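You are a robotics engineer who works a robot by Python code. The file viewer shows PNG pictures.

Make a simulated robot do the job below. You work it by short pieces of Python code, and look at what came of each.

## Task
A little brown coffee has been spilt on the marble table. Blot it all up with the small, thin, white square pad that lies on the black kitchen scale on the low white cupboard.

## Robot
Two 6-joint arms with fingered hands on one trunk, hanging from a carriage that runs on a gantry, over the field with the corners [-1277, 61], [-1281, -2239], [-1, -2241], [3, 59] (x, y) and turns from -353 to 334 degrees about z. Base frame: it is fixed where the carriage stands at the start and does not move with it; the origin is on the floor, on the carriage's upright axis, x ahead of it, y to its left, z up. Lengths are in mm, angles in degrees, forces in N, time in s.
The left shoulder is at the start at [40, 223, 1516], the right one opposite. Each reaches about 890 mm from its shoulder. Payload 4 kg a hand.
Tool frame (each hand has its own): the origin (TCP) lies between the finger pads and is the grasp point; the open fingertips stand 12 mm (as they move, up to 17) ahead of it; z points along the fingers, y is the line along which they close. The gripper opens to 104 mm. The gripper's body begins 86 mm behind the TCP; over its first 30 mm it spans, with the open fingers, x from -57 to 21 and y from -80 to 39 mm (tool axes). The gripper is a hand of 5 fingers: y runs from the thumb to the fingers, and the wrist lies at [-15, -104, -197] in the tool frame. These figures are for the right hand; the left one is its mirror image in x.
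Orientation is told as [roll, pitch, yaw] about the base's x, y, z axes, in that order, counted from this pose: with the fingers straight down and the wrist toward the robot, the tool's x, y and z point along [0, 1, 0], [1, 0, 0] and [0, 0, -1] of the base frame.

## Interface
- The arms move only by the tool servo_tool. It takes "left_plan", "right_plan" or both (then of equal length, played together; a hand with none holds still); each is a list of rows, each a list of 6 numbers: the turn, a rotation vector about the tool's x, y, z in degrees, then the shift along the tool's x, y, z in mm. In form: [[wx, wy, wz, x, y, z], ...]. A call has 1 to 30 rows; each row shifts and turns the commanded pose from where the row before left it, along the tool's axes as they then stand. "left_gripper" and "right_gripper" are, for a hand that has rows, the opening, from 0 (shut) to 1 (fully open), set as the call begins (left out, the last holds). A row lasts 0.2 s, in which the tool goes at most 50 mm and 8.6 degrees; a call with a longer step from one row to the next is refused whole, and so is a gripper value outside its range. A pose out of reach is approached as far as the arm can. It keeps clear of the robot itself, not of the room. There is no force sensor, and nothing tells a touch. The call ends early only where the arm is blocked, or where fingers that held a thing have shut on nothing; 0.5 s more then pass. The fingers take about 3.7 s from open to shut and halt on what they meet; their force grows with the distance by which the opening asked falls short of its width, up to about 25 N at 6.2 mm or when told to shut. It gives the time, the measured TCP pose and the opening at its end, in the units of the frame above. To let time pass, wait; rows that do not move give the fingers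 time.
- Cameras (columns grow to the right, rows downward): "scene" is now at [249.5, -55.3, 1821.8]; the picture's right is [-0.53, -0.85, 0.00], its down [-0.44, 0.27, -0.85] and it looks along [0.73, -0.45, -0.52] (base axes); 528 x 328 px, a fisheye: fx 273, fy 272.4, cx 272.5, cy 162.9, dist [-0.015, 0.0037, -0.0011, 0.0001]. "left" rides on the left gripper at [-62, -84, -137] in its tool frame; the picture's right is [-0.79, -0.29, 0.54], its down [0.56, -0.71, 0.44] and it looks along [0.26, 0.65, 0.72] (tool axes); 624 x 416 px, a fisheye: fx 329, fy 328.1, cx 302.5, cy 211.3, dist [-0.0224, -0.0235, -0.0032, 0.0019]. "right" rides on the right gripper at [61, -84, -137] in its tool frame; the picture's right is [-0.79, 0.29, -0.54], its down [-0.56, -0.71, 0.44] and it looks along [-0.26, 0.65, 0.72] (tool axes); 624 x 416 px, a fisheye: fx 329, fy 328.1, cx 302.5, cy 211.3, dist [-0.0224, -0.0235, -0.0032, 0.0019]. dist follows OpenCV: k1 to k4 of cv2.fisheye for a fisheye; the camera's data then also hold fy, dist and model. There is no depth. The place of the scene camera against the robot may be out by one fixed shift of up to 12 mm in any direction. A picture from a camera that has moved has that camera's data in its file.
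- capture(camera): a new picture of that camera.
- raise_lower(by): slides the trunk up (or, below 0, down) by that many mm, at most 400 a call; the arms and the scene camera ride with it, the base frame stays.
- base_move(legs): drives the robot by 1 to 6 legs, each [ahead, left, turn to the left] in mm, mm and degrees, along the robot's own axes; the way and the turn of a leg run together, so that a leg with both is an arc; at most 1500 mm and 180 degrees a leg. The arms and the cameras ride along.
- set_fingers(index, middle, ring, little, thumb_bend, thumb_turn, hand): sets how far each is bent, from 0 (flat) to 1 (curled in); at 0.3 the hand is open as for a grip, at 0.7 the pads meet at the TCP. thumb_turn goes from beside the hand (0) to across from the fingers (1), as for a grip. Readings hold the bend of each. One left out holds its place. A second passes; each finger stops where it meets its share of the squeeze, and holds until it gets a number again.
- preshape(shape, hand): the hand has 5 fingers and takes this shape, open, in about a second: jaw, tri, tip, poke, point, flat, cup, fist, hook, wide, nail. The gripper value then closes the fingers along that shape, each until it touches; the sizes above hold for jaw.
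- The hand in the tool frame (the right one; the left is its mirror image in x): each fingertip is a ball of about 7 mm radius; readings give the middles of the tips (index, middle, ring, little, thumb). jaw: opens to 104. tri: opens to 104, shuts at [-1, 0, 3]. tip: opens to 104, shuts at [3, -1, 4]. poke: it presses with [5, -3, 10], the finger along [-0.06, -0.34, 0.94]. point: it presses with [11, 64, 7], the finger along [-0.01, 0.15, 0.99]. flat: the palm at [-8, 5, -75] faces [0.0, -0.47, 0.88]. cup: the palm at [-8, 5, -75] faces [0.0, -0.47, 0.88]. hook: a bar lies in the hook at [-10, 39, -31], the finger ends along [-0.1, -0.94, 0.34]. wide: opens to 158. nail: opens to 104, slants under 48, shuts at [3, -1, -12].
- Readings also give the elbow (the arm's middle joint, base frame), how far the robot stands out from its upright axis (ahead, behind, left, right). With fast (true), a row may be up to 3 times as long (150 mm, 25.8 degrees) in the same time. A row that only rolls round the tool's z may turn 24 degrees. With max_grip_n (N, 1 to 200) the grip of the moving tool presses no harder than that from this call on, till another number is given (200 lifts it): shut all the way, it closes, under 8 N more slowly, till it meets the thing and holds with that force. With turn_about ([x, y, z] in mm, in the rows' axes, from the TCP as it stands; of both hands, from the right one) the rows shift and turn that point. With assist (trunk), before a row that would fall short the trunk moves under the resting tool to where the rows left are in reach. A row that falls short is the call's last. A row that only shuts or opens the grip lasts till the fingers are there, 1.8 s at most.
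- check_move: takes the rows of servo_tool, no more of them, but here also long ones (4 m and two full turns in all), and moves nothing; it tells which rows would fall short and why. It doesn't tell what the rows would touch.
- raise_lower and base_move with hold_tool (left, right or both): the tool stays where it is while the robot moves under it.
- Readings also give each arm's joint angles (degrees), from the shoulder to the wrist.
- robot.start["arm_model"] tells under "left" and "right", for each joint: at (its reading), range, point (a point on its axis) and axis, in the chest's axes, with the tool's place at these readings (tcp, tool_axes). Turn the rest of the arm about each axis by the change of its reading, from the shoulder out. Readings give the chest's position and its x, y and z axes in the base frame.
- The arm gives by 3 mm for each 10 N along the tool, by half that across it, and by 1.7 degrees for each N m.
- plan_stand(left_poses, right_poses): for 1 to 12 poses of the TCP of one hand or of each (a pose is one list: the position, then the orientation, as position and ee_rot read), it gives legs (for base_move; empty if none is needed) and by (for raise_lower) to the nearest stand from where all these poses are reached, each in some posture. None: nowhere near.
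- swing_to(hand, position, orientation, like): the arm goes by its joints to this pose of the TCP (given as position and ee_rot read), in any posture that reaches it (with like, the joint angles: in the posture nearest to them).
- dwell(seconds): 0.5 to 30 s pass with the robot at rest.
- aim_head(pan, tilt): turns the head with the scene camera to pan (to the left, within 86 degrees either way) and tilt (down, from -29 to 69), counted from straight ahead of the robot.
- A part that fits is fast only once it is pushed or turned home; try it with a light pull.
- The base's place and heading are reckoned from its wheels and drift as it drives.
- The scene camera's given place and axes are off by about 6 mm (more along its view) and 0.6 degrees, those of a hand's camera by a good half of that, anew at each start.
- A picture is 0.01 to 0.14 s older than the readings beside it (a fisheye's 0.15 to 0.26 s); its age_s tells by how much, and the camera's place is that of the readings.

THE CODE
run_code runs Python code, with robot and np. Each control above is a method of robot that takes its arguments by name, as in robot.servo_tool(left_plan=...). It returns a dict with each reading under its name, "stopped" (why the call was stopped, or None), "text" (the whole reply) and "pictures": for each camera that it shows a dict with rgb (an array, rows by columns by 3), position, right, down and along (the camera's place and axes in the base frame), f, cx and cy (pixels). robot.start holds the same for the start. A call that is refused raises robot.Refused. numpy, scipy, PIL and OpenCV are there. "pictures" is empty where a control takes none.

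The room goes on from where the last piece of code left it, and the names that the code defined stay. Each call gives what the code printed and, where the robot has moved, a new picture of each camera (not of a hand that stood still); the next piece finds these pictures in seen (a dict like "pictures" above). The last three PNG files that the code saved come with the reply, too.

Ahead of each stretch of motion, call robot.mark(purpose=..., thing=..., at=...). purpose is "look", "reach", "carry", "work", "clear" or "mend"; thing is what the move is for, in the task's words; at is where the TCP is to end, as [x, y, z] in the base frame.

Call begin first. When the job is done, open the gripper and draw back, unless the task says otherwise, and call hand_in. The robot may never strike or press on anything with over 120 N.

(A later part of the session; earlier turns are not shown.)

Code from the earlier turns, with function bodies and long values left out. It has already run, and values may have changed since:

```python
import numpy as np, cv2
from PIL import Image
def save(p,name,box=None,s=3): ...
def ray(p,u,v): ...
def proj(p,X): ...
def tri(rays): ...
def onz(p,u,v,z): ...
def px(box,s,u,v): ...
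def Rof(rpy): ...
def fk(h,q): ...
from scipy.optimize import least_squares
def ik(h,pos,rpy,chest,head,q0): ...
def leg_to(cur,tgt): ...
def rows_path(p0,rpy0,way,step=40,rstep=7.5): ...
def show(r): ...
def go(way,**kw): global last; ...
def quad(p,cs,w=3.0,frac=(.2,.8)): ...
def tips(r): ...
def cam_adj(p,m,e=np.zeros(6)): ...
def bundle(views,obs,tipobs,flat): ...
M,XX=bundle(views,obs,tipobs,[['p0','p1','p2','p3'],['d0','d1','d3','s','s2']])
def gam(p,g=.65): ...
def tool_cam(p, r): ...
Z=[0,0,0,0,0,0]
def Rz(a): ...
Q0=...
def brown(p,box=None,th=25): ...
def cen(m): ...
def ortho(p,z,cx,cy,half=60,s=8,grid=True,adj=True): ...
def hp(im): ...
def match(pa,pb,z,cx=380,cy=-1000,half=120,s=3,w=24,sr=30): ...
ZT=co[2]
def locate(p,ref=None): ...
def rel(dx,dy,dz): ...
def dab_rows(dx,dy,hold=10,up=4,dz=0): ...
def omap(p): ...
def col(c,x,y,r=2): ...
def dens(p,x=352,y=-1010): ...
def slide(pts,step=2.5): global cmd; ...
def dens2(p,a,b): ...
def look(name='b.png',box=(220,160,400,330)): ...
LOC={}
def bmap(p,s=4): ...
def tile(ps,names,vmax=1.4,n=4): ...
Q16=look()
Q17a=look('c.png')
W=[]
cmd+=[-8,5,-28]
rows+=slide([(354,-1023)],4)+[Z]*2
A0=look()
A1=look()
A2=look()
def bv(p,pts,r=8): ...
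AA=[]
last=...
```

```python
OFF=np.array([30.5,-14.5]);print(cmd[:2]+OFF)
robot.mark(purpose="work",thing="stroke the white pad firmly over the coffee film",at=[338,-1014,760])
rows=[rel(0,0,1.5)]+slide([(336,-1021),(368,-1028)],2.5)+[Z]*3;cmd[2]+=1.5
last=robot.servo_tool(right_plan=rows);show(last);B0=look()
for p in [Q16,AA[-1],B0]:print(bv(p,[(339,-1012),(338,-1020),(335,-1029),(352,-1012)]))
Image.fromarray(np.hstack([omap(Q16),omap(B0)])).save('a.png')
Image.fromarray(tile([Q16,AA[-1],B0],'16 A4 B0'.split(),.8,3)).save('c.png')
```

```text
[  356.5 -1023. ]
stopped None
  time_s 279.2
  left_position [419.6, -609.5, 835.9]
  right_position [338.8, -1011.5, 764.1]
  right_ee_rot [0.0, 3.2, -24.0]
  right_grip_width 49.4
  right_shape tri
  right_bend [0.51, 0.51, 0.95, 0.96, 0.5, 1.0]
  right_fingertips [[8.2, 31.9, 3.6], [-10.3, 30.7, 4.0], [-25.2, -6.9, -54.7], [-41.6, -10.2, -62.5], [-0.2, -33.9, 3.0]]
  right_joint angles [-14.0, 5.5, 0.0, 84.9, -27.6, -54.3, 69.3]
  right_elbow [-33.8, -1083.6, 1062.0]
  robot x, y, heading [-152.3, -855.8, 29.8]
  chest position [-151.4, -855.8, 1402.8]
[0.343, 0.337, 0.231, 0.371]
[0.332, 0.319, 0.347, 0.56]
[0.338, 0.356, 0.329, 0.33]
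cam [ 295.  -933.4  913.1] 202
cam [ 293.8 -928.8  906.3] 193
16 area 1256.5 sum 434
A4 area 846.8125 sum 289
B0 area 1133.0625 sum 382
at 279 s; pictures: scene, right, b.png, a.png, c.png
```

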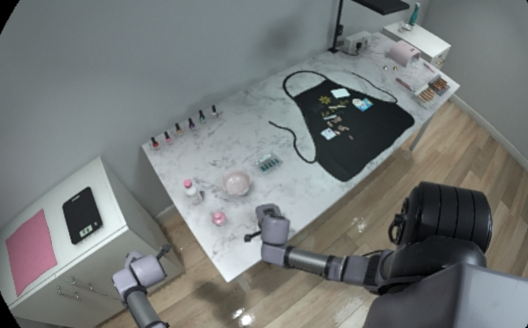

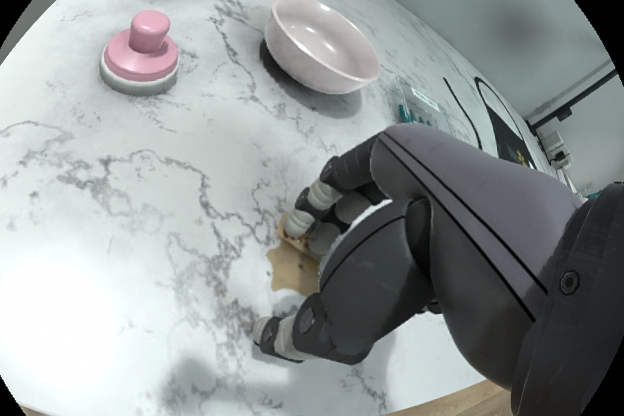

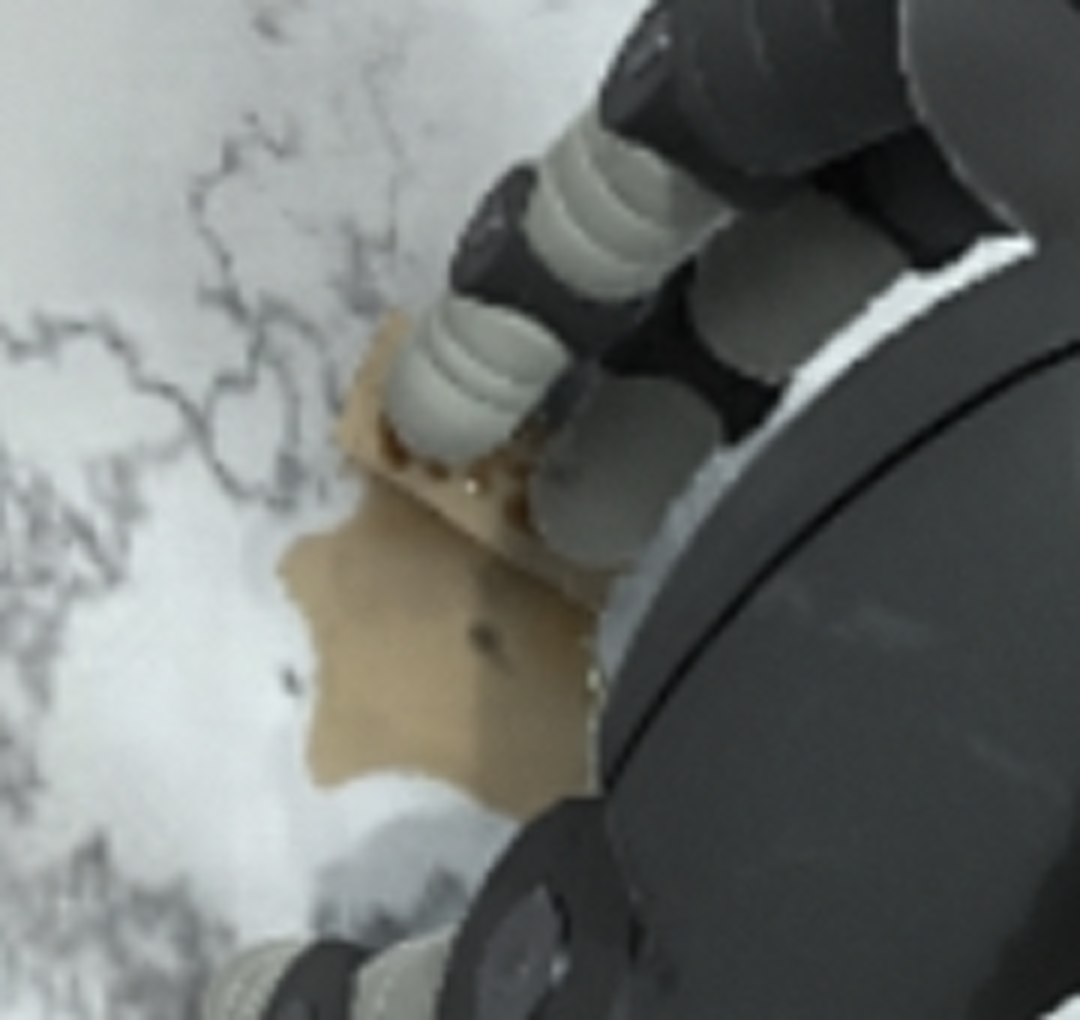

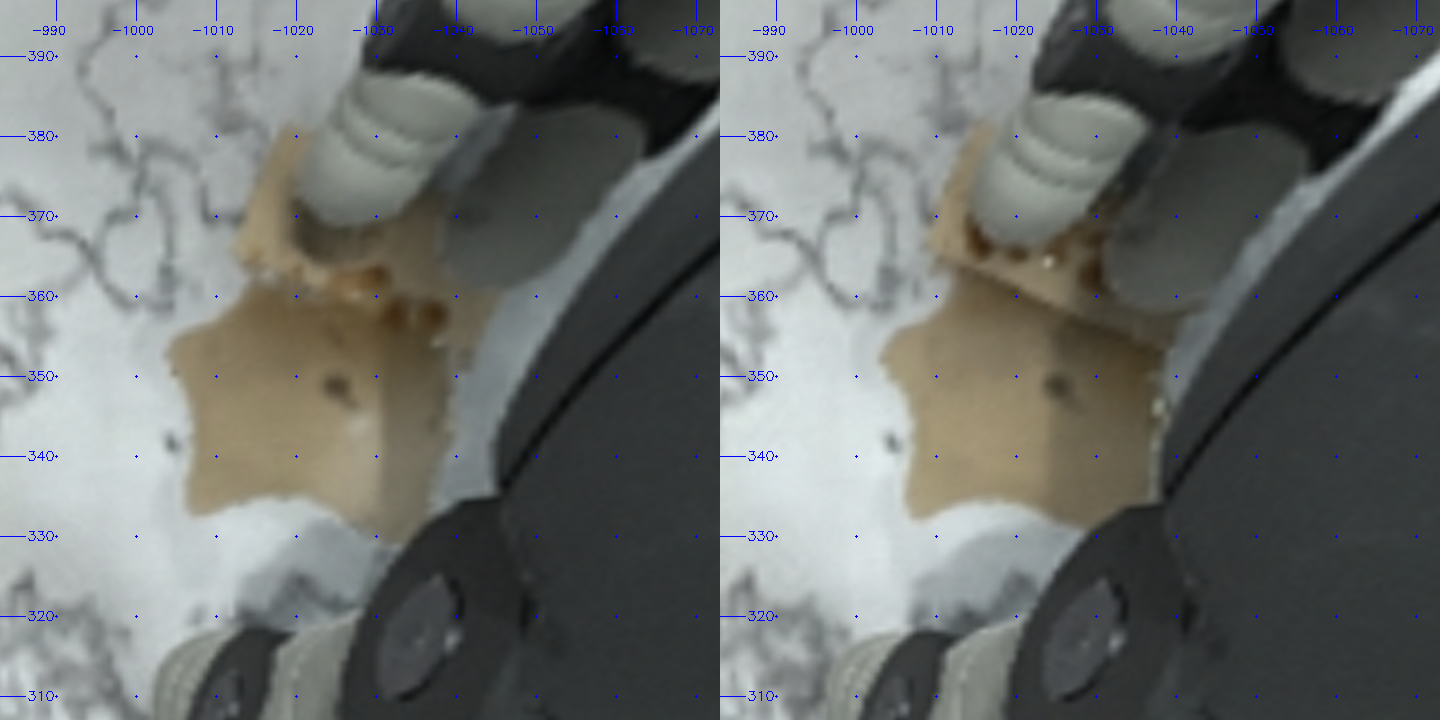

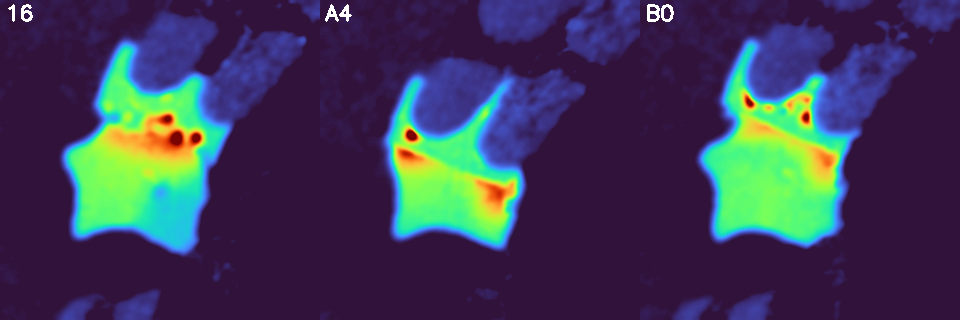

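```python
ch=np.array([-152.4,-856.2,1403.3]);q=last['right_joint angles']
for yaw in (-24,-10,10,25,40,52,65):
    q,e,_=ik('right',[367,-1029,775],[0,0,yaw],ch,29.8,q);print(yaw,q,e)
for z in (760,800): print(ik('right',[367,-1029,z],[0,0,52],ch,29.8,q)[:2])
# bowl rim
ra=[px((160,55),7,*c) for c in [(117,300),(165,175),(270,125),(400,115),(540,160),(680,255),(770,370),(802,490),(775,605),(680,660),(540,680),(400,640),(260,560),(160,455)]]
rb=[px((235,0),7,*c) for c in [(160,130),(215,62),(320,35),(450,62),(600,135),(740,245),(835,380),(868,490),(835,565),(730,595),(580,565),(420,480),(280,375),(190,245)]]
ca,cb=LOC[id(Q0)],LOC[id(W[-1])]
def f(x): return [np.linalg.norm(onz(c,*uv,x[2])[:2]-x[:2])-x[3] for c,l in((ca,ra),(cb,rb)) for uv in l]
r=least_squares(f,[520,-1020,800,55]);print('bowl',r.x,np.abs(r.fun).max());BOWL=r.x
```

```text
-24 [-12.3   8.3   0.   83.5 -28.2 -53.1  70.7] 0.0
-10 [-14.9  11.1   0.   85.8 -20.7 -45.4  56.6] 0.0
10 [-17.1  15.9   0.   88.6  -3.  -37.7  31. ] 0.0
25 [-17.6  20.2   0.   90.2  15.2 -35.8   8. ] 0.0
40 [-16.8  24.9   0.   90.5  34.8 -37.5 -15.9] 0.0
52 [-15.1  28.4   0.   89.2  49.  -41.2 -34.1] 0.0
65 [-12.1  31.    0.   86.2  61.  -47.7 -52.1] 0.0
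(array([-13.6,  27.1,   0. ,  85.7,  50.1, -40.2, -37.3]), 0.0)
(array([-17.4,  30.8,   0. ,  94.7,  47.6, -42.7, -29. ]), 0.0)
bowl [  529.1 -1031.    794.6    54.3] 2.201305811531995
at 279 s; pictures: none, as the robot has not moved
```

```python
robot.mark(purpose="reach",thing="wet white pad, to pick it up",at=[369.4,-1027.5,762])
last=robot.servo_tool(right_plan=[rel(0,0,6),rel(0,0,10),rel(3,-1,10)])
last=robot.preshape(shape='tip',hand='right')
rows=rows_path(last['right_position'],last['right_ee_rot'],[([369.4,-1027.5,779],[0,0,52])],rstep=5.5)+[Z]*3
last=robot.servo_tool(right_plan=rows,right_gripper=16/104);show(last)
C0=look(box=(200,200,380,370))
Image.fromarray(omap(C0)).save('a.png')
print(tips(last)[[0,4]],cam_adj(C0,M)['position'])
```

```text
stopped None
  time_s 284.9
  left_position [420.2, -610.7, 836.4]
  right_position [370.3, -1027.1, 779.3]
  right_ee_rot [0.2, 0.0, 51.9]
  right_grip_width 15.1
  right_shape tip
  right_bend [0.64, 0.93, 0.95, 0.96, 0.64, 1.0]
  right_fingertips [[7.6, 14.2, 4.4], [-9.7, -3.4, -47.5], [-25.2, -6.9, -54.7], [-41.9, -10.0, -60.5], [0.0, -15.6, 3.1]]
  right_joint angles [-15.1, 28.8, 0.0, 89.8, 49.0, -41.6, -33.3]
  right_elbow [33.5, -1199.1, 1104.2]
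  robot x, y, heading [-152.3, -855.8, 29.8]
  chest position [-153.0, -855.7, 1403.4]
cam [  271.7 -1056.1   915.7] 138
[[  373.1 -1011.2   774.9]
 [  360.7 -1039.4   776.2]] [  271.7 -1056.5   915.9]
at 285 s; pictures: scene, right, b.png, a.png
```

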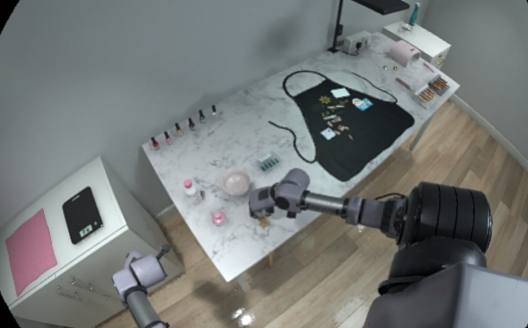

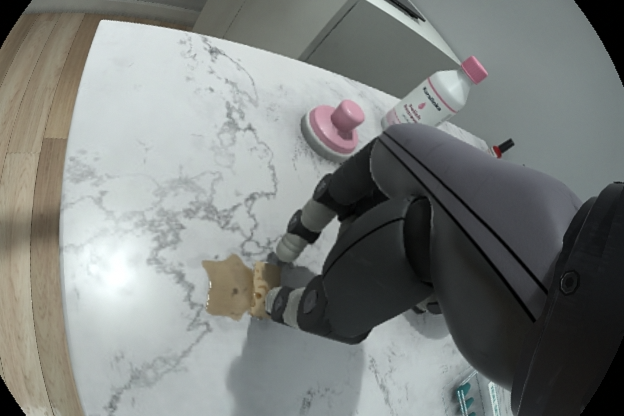

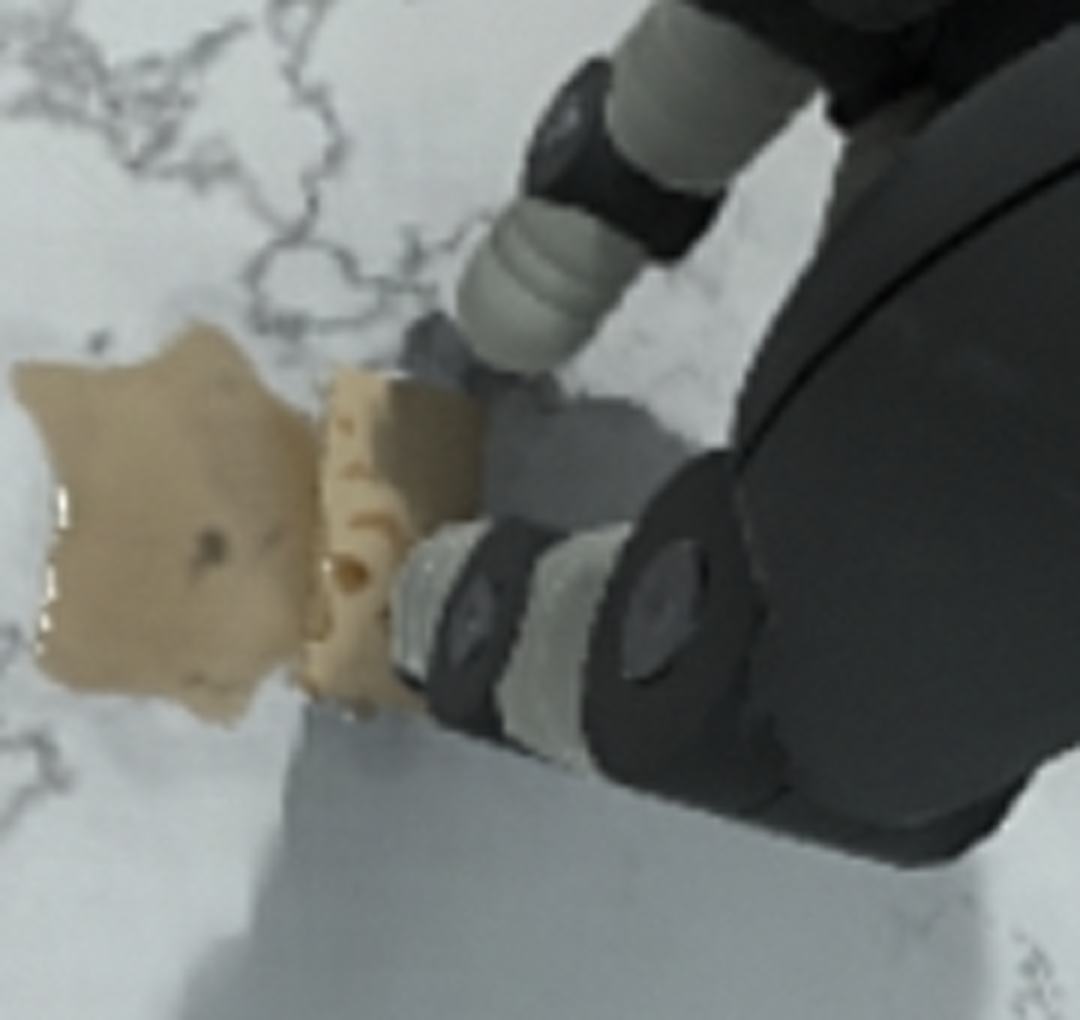

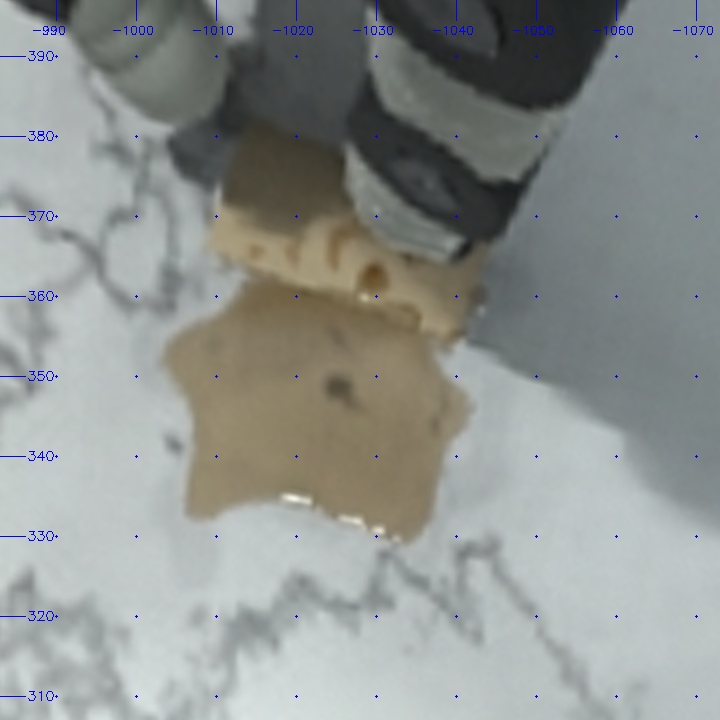

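```python
Rt=Rof([0,0,52]);cmd=np.array([369.4,-1027.5,779.])
last=robot.servo_tool(right_plan=[rel(-.3,-1.3,-6),rel(-.2,-1,-6),rel(0,0,-3.5),rel(0,0,-2.2)],right_gripper=12.3/104);cmd+=[-.5,-2.3,-17.7];show(last)
C1=look('c.png',box=(200,200,380,370))
last=robot.servo_tool(right_plan=[Z]*8,right_gripper=0,max_grip_n=5);show(last)
C2=look(box=(200,200,380,370))
```

```text
stopped None
  time_s 286.2
  left_position [420.2, -610.7, 836.4]
  right_position [370.0, -1028.4, 762.4]
  right_ee_rot [0.2, 0.0, 51.9]
  right_grip_width 10.4
  right_shape tip
  right_bend [0.66, 0.93, 0.95, 0.96, 0.66, 1.0]
  right_fingertips [[5.8, 12.5, 4.4], [-9.7, -3.4, -47.5], [-25.2, -6.9, -54.7], [-41.7, -10.2, -62.7], [-0.1, -13.7, 3.9]]
  right_joint angles [-13.6, 27.6, 0.0, 85.9, 50.5, -40.3, -36.9]
  right_elbow [38.9, -1190.4, 1100.9]
  robot x, y, heading [-152.3, -855.8, 29.8]
  chest position [-153.0, -855.8, 1403.5]
stopped None
  time_s 288.7
  left_position [420.2, -610.6, 836.4]
  right_position [369.7, -1028.3, 762.2]
  right_ee_rot [0.3, 0.0, 51.9]
  right_grip_width 0.1
  right_shape tip
  right_bend [0.69, 0.99, 1.0, 1.0, 0.7, 1.0]
  right_fingertips [[6.3, 3.0, 3.6], [-10.4, -3.0, -55.4], [-26.7, -5.2, -63.8], [-43.2, -7.9, -69.1], [-1.9, -1.9, 4.1]]
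  right_joint angles [-13.6, 27.5, 0.0, 85.9, 50.4, -40.4, -36.8]
  right_elbow [35.1, -1187.2, 1098.6]
  robot x, y, heading [-152.3, -855.8, 29.8]
  chest position [-153.0, -855.7, 1403.4]
at 289 s; pictures: scene, right, c.png, b.png
```

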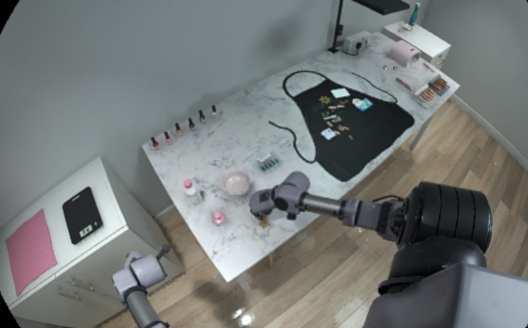

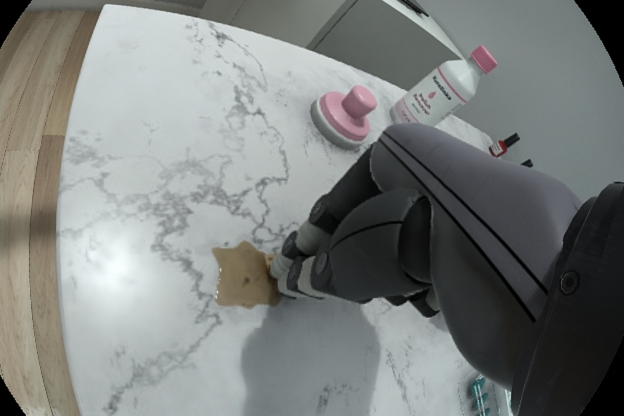

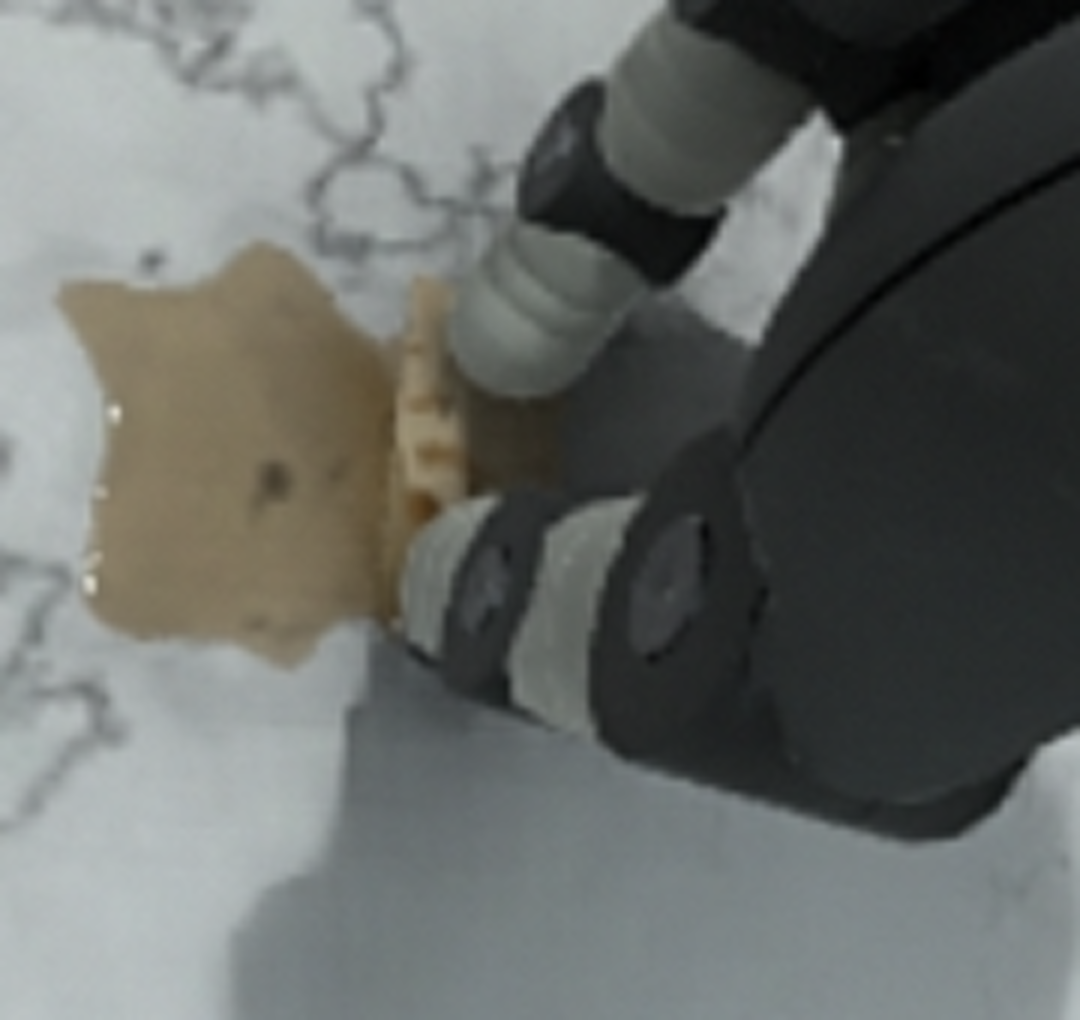

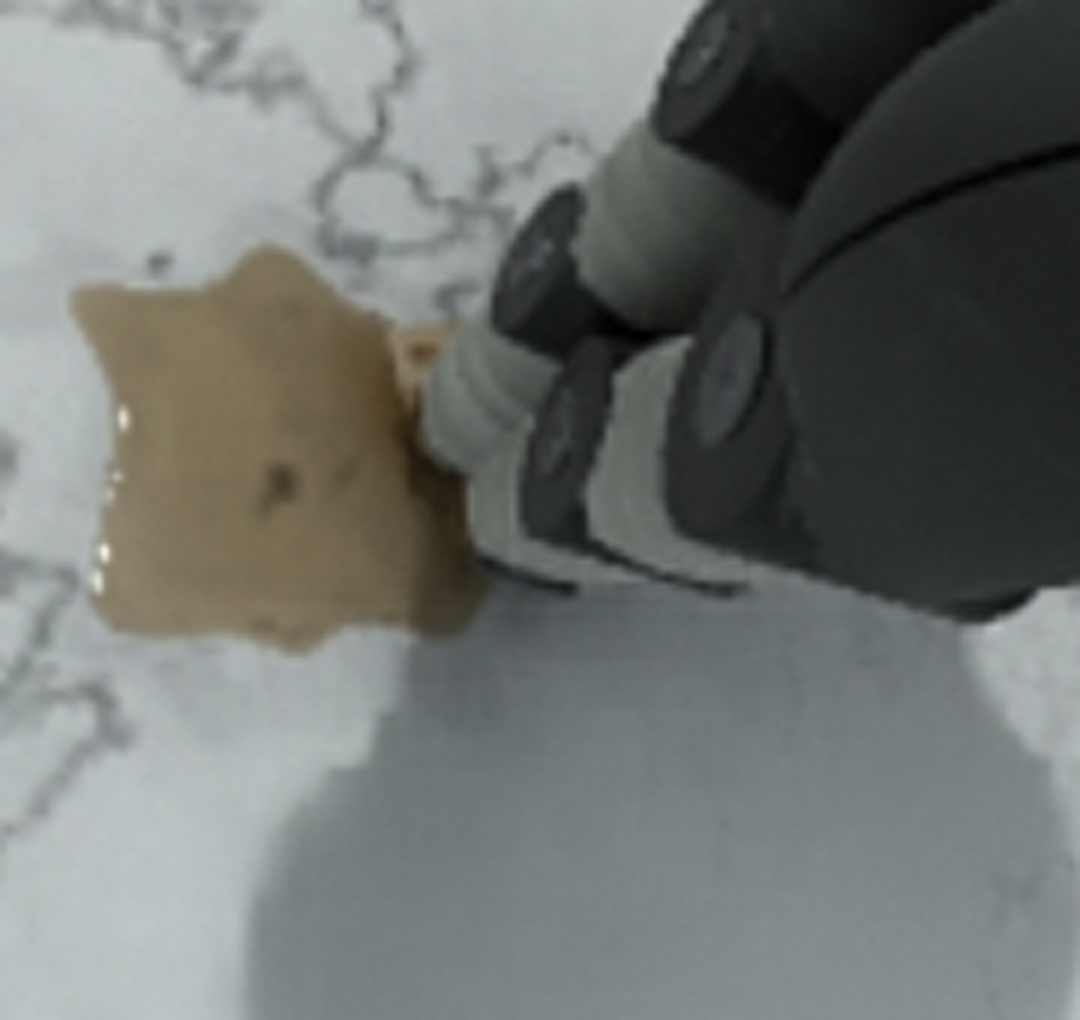

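```python
robot.mark(purpose="carry",thing="wet white pad, lifted off the film",at=[369,-1030,789])
last=robot.servo_tool(right_plan=[rel(0,0,s) for s in (4,6,8,10)]+[Z]*3);cmd[2]+=28;show(last)
C3=look(box=(180,200,360,370))
Image.fromarray(np.hstack([omap(C0),omap(C3)])).save('a.png')
save(robot.capture(camera='scene')['pictures']['scene'],'c.png',(230,175,300,245),12)
```

```text
stopped None
  time_s 290.6
  left_position [420.1, -610.6, 836.4]
  right_position [369.9, -1028.5, 788.5]
  right_ee_rot [0.3, 0.0, 51.9]
  right_grip_width 0.1
  right_shape tip
  right_bend [0.71, 0.95, 0.97, 0.98, 0.7, 1.0]
  right_fingertips [[6.3, 3.0, 3.6], [-10.0, -3.9, -51.6], [-26.4, -6.2, -57.8], [-42.0, -9.4, -63.5], [-1.9, -5.1, 2.9]]
  right_joint angles [-16.2, 30.0, 0.0, 92.0, 48.7, -42.0, -31.2]
  right_elbow [32.1, -1205.9, 1108.0]
  robot x, y, heading [-152.3, -855.8, 29.8]
  chest position [-153.0, -855.7, 1403.4]
cam [  271.7 -1056.1   915.7] 138
cam [  271.3 -1058.    925.5] 150
at 291 s; pictures: scene, right, b.png, a.png, c.png
```

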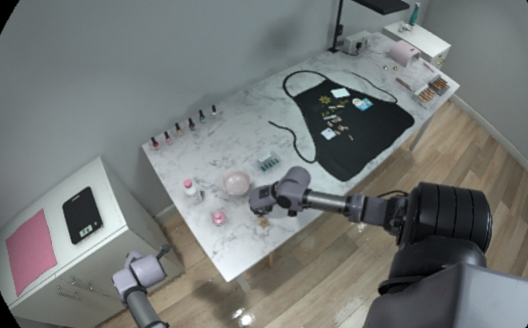

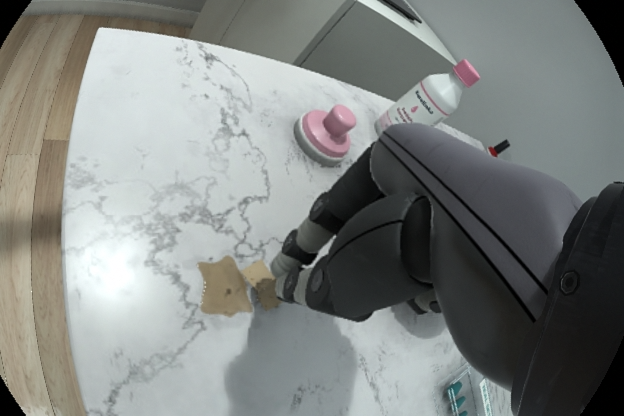

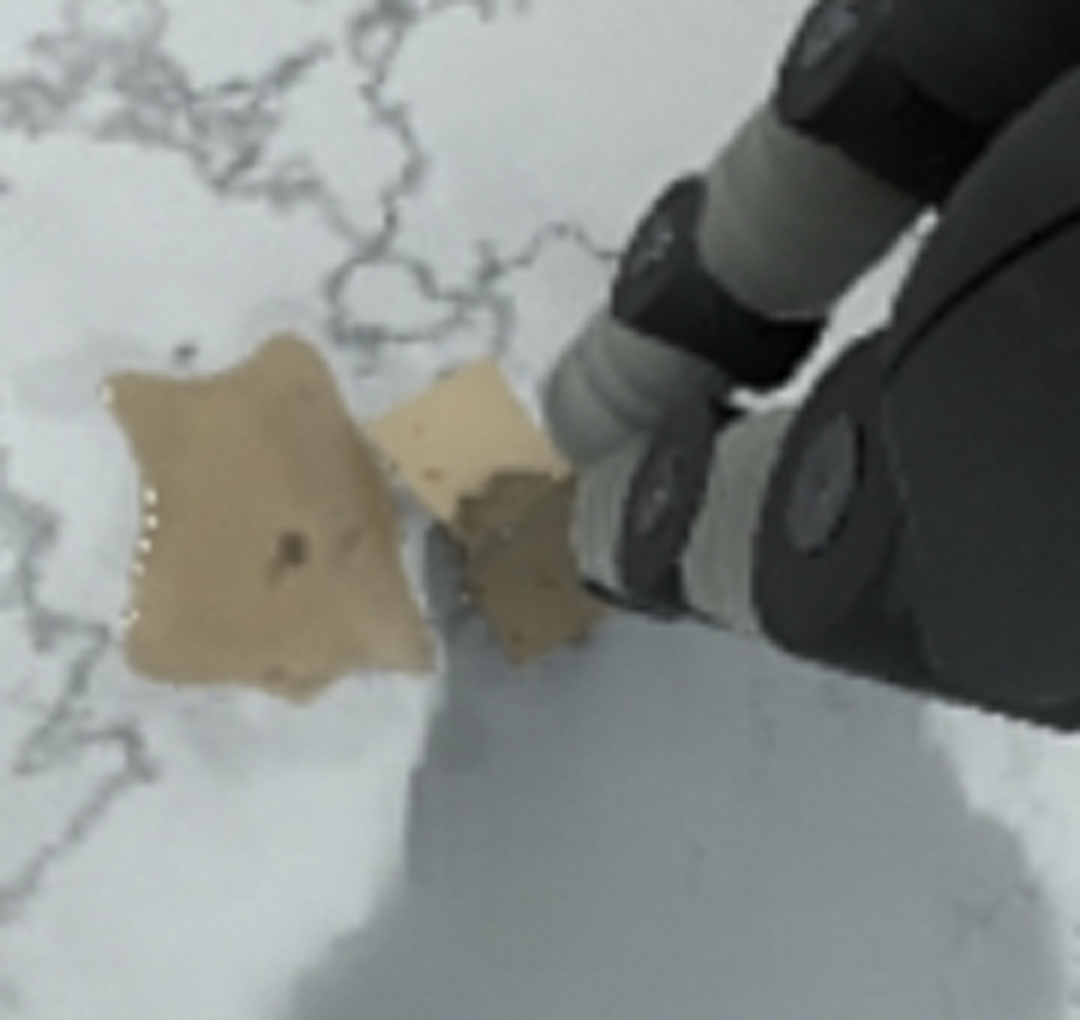

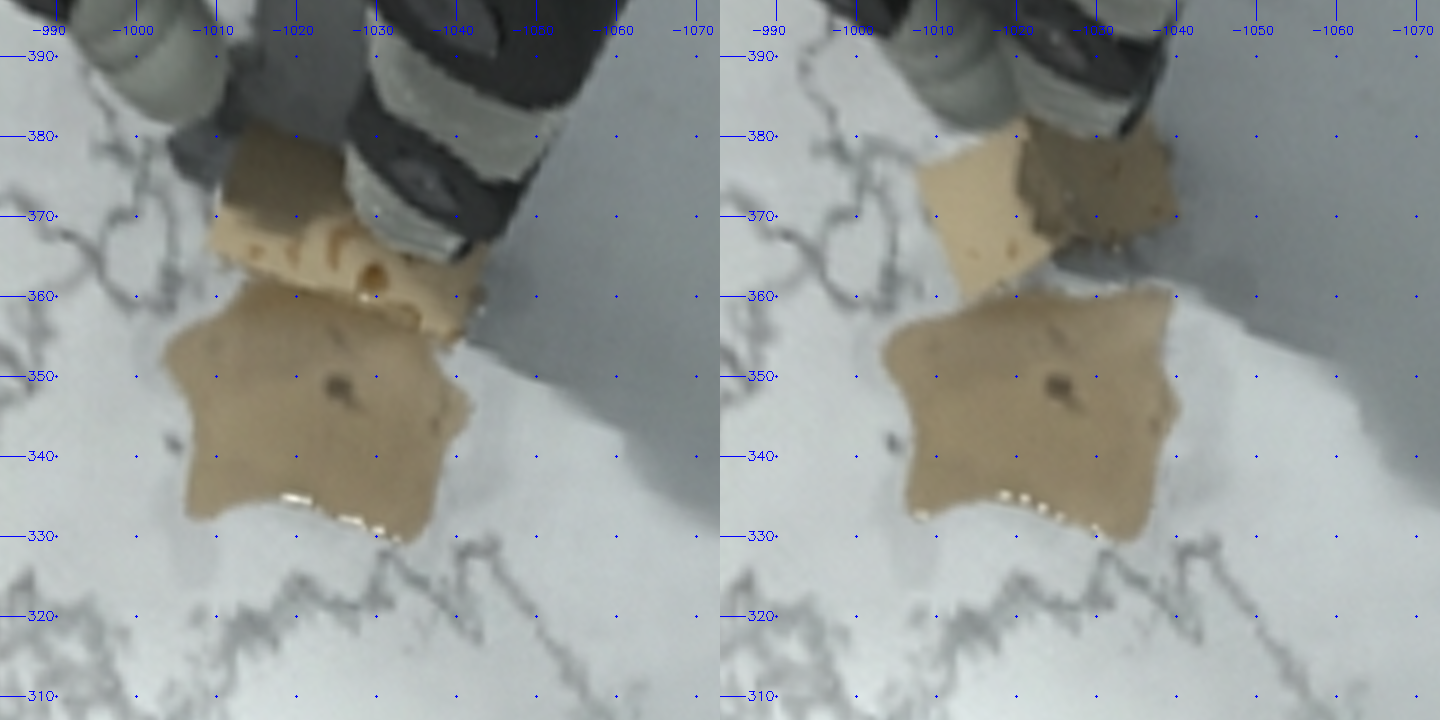

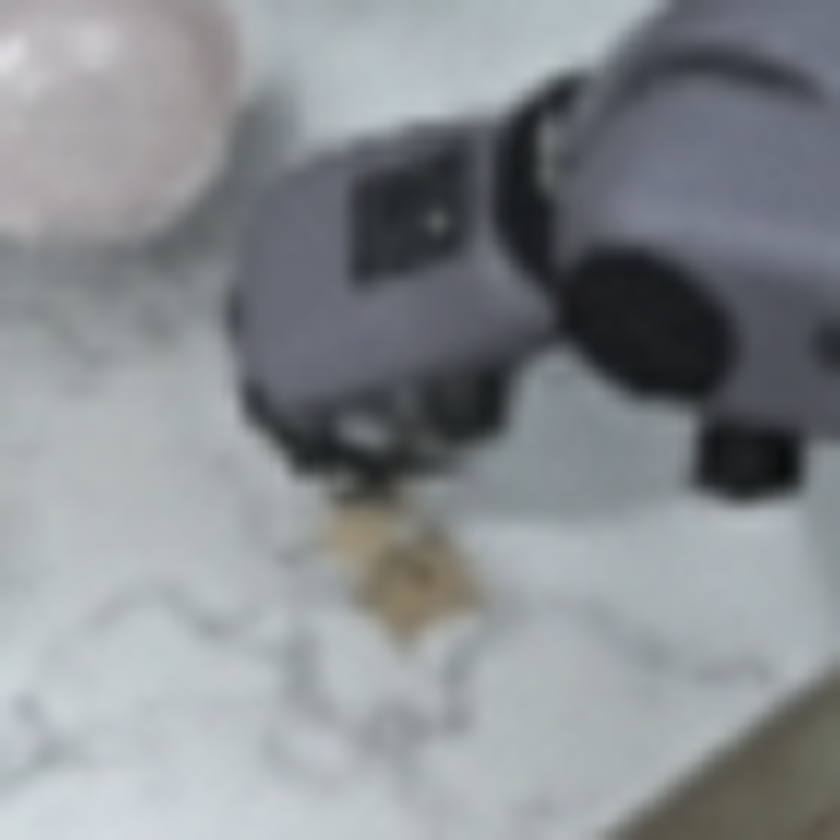

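```python
robot.mark(purpose="mend",thing="wet white pad, gripped anew with the nails",at=[374,-1027,745])
last=robot.preshape(shape='nail',hand='right')
rows=rows_path(last['right_position'],last['right_ee_rot'],[([374,-1027,768],[0,0,7])],rstep=4)+[Z]*3
last=robot.servo_tool(right_plan=rows,right_gripper=33/104);show(last)
Rt=Rof([0,0,7]);cmd=np.array([374,-1027,768.])
C4=look(box=(200,200,380,370))
def omap(p,cx=358,cy=-1025):
    if id(p) not in LOC: LOC[id(p)]=locate(p)[0]
    return ortho(LOC[id(p)],ZT,cx,cy,40,10,True,False)
Image.fromarray(np.hstack([omap(C3),omap(C4)])).save('a.png')
print(tips(last)[[0,4]],cam_adj(C4,M)['position'],LOC[id(C4)]['position'])
```

```text
stopped None
  time_s 294.7
  left_position [420.0, -610.5, 836.3]
  right_position [373.3, -1026.3, 768.1]
  right_ee_rot [0.1, 0.1, 7.1]
  right_grip_width 32.8
  right_shape nail
  right_bend [0.69, 0.93, 0.95, 0.96, 0.5, 1.0]
  right_fingertips [[7.5, 23.2, -11.5], [-10.0, -4.2, -47.0], [-26.1, -7.5, -54.8], [-41.9, -9.8, -62.1], [-0.1, -24.4, -13.7]]
  right_joint angles [-15.4, 15.1, 0.0, 85.9, -5.7, -37.6, 34.7]
  right_elbow [-13.9, -1137.9, 1073.5]
  robot x, y, heading [-152.3, -855.8, 29.8]
  chest position [-153.1, -855.7, 1403.4]
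[[  395.4 -1016.    779.6]
 [  349.1 -1029.4   781.8]] [ 285.1 -978.5  905.6] [ 285.1 -978.6  906.3]
at 295 s; pictures: scene, right, b.png, a.png
```

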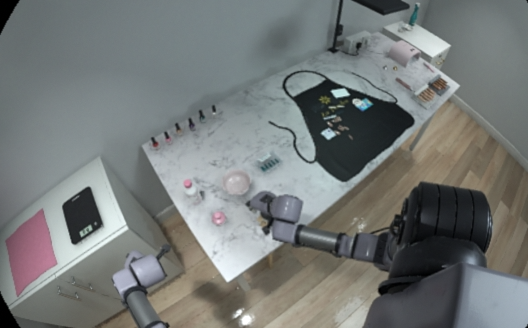

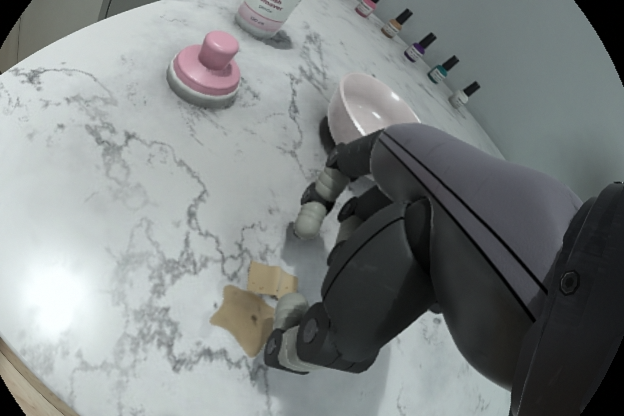

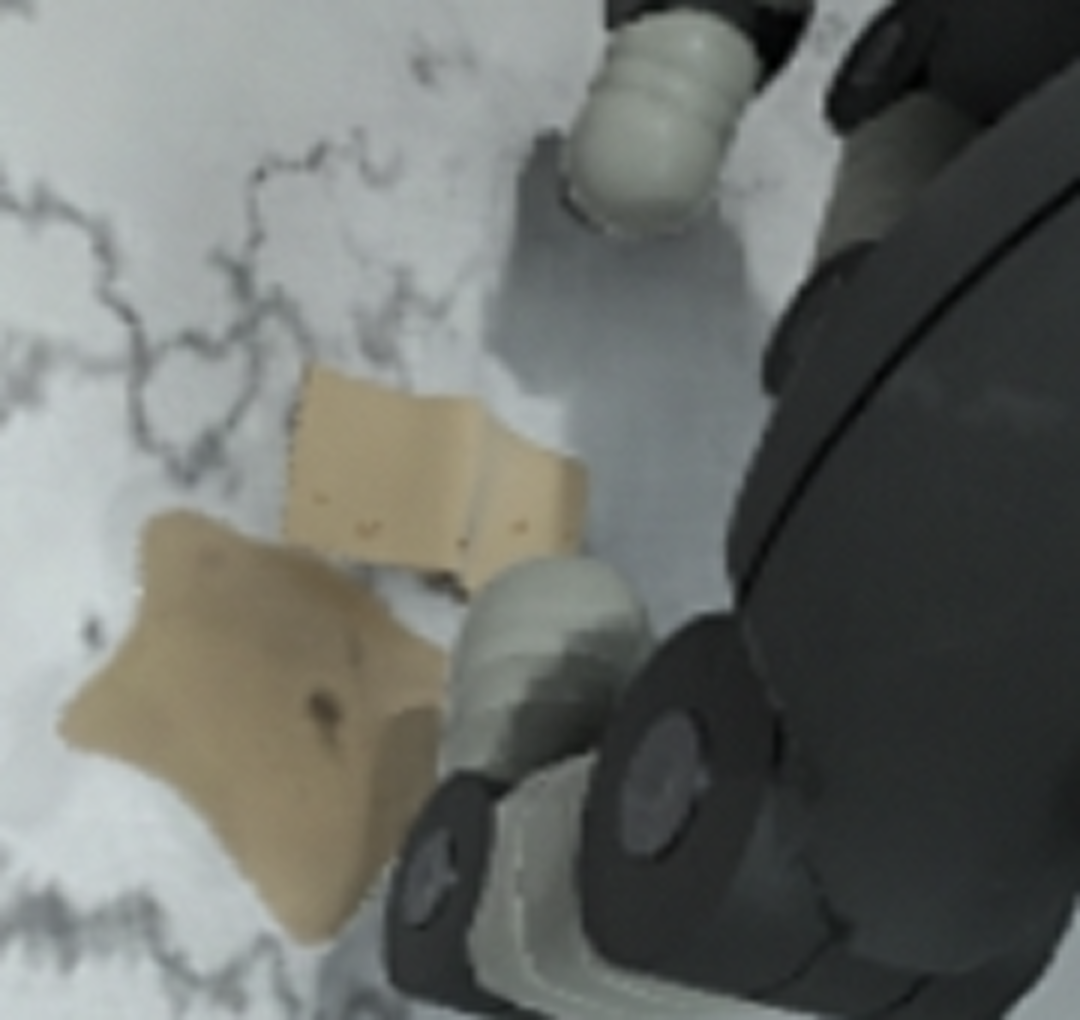

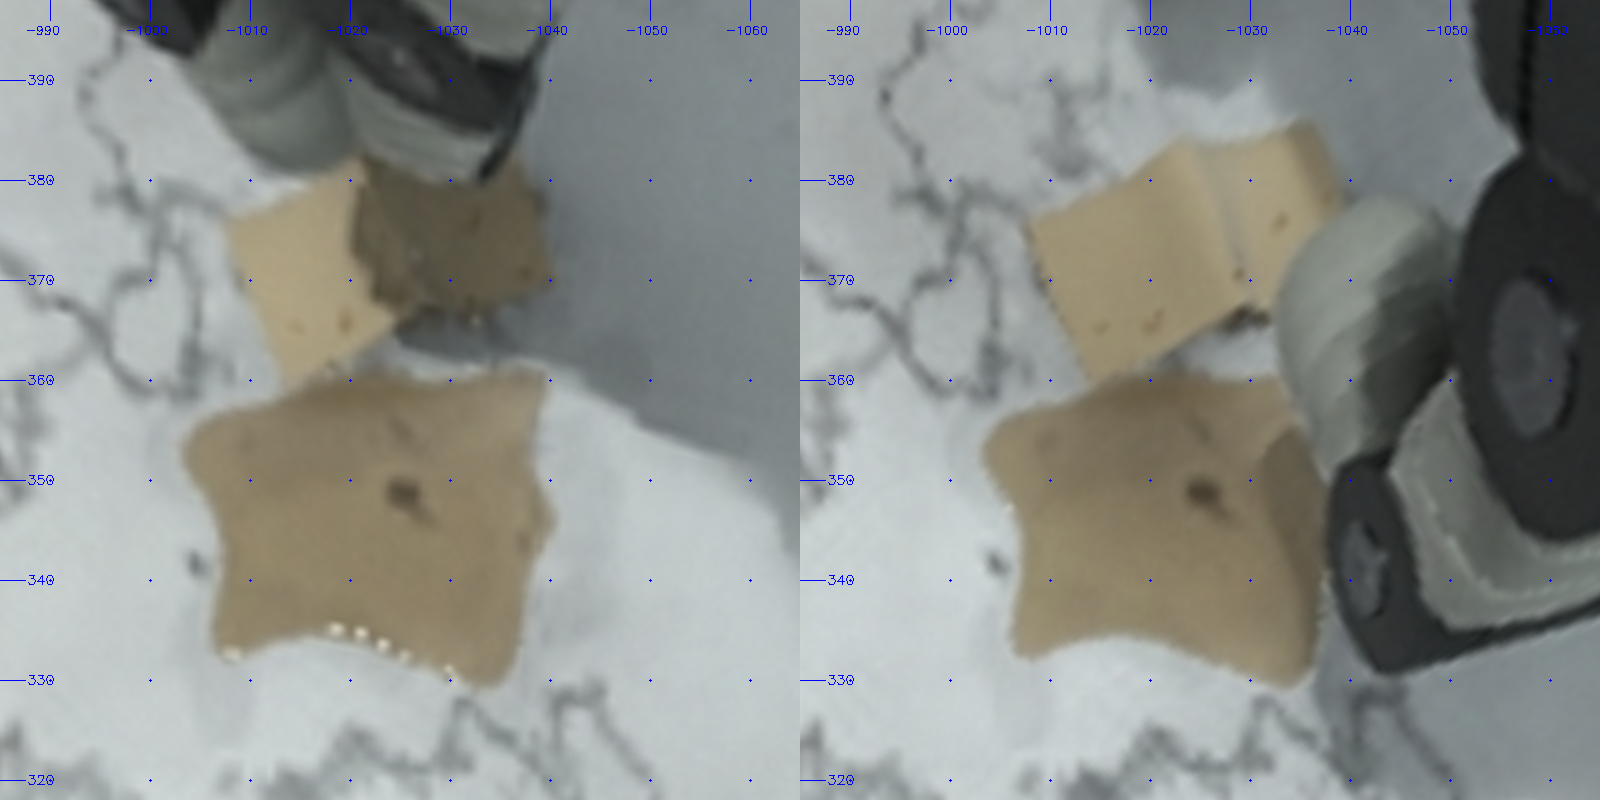

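```python
last=robot.servo_tool(right_plan=[rel(0,-.7,-8),rel(0,-.6,-8),rel(0,0,-5),rel(0,0,-3.3)]);cmd+=[0,-1.3,-24.3];show(last)
C5=look('c.png',box=(220,190,400,360))
last=robot.servo_tool(right_plan=[Z]*10,right_gripper=0,max_grip_n=5);show(last)
C6=look(box=(220,190,400,360))
```

```text
stopped None
  time_s 295.8
  left_position [420.2, -610.7, 836.4]
  right_position [374.8, -1028.3, 745.2]
  right_ee_rot [-0.1, 0.1, 7.2]
  right_grip_width 33.1
  right_shape nail
  right_bend [0.7, 0.93, 0.95, 0.96, 0.5, 1.0]
  right_fingertips [[8.5, 21.4, -11.9], [-10.0, -4.2, -47.0], [-26.1, -7.5, -54.8], [-41.9, -9.8, -62.1], [-0.1, -24.4, -13.7]]
  right_joint angles [-13.5, 14.2, 0.0, 79.5, -6.9, -33.0, 34.9]
  right_elbow [-4.8, -1129.6, 1072.1]
  robot x, y, heading [-152.3, -855.8, 29.8]
  chest position [-153.0, -855.8, 1403.5]
stopped None
  time_s 300.0
  left_position [420.4, -610.6, 836.5]
  right_position [375.2, -1028.5, 745.0]
  right_ee_rot [0.0, 0.0, 7.2]
  right_grip_width 0.0
  right_shape nail
  right_bend [0.76, 1.0, 1.0, 1.0, 0.52, 1.0]
  right_fingertips [[5.7, 2.5, -11.2], [-10.3, -3.0, -56.7], [-26.7, -4.9, -64.3], [-43.0, -8.1, -68.9], [-0.4, -10.3, -13.9]]
  right_joint angles [-13.5, 14.2, 0.0, 79.6, -6.9, -33.1, 34.9]
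  right_elbow [-7.7, -1125.8, 1070.0]
  robot x, y, heading [-152.3, -855.8, 29.8]
  chest position [-152.9, -855.7, 1403.4]
at 300 s; pictures: scene, right, c.png, b.png
```

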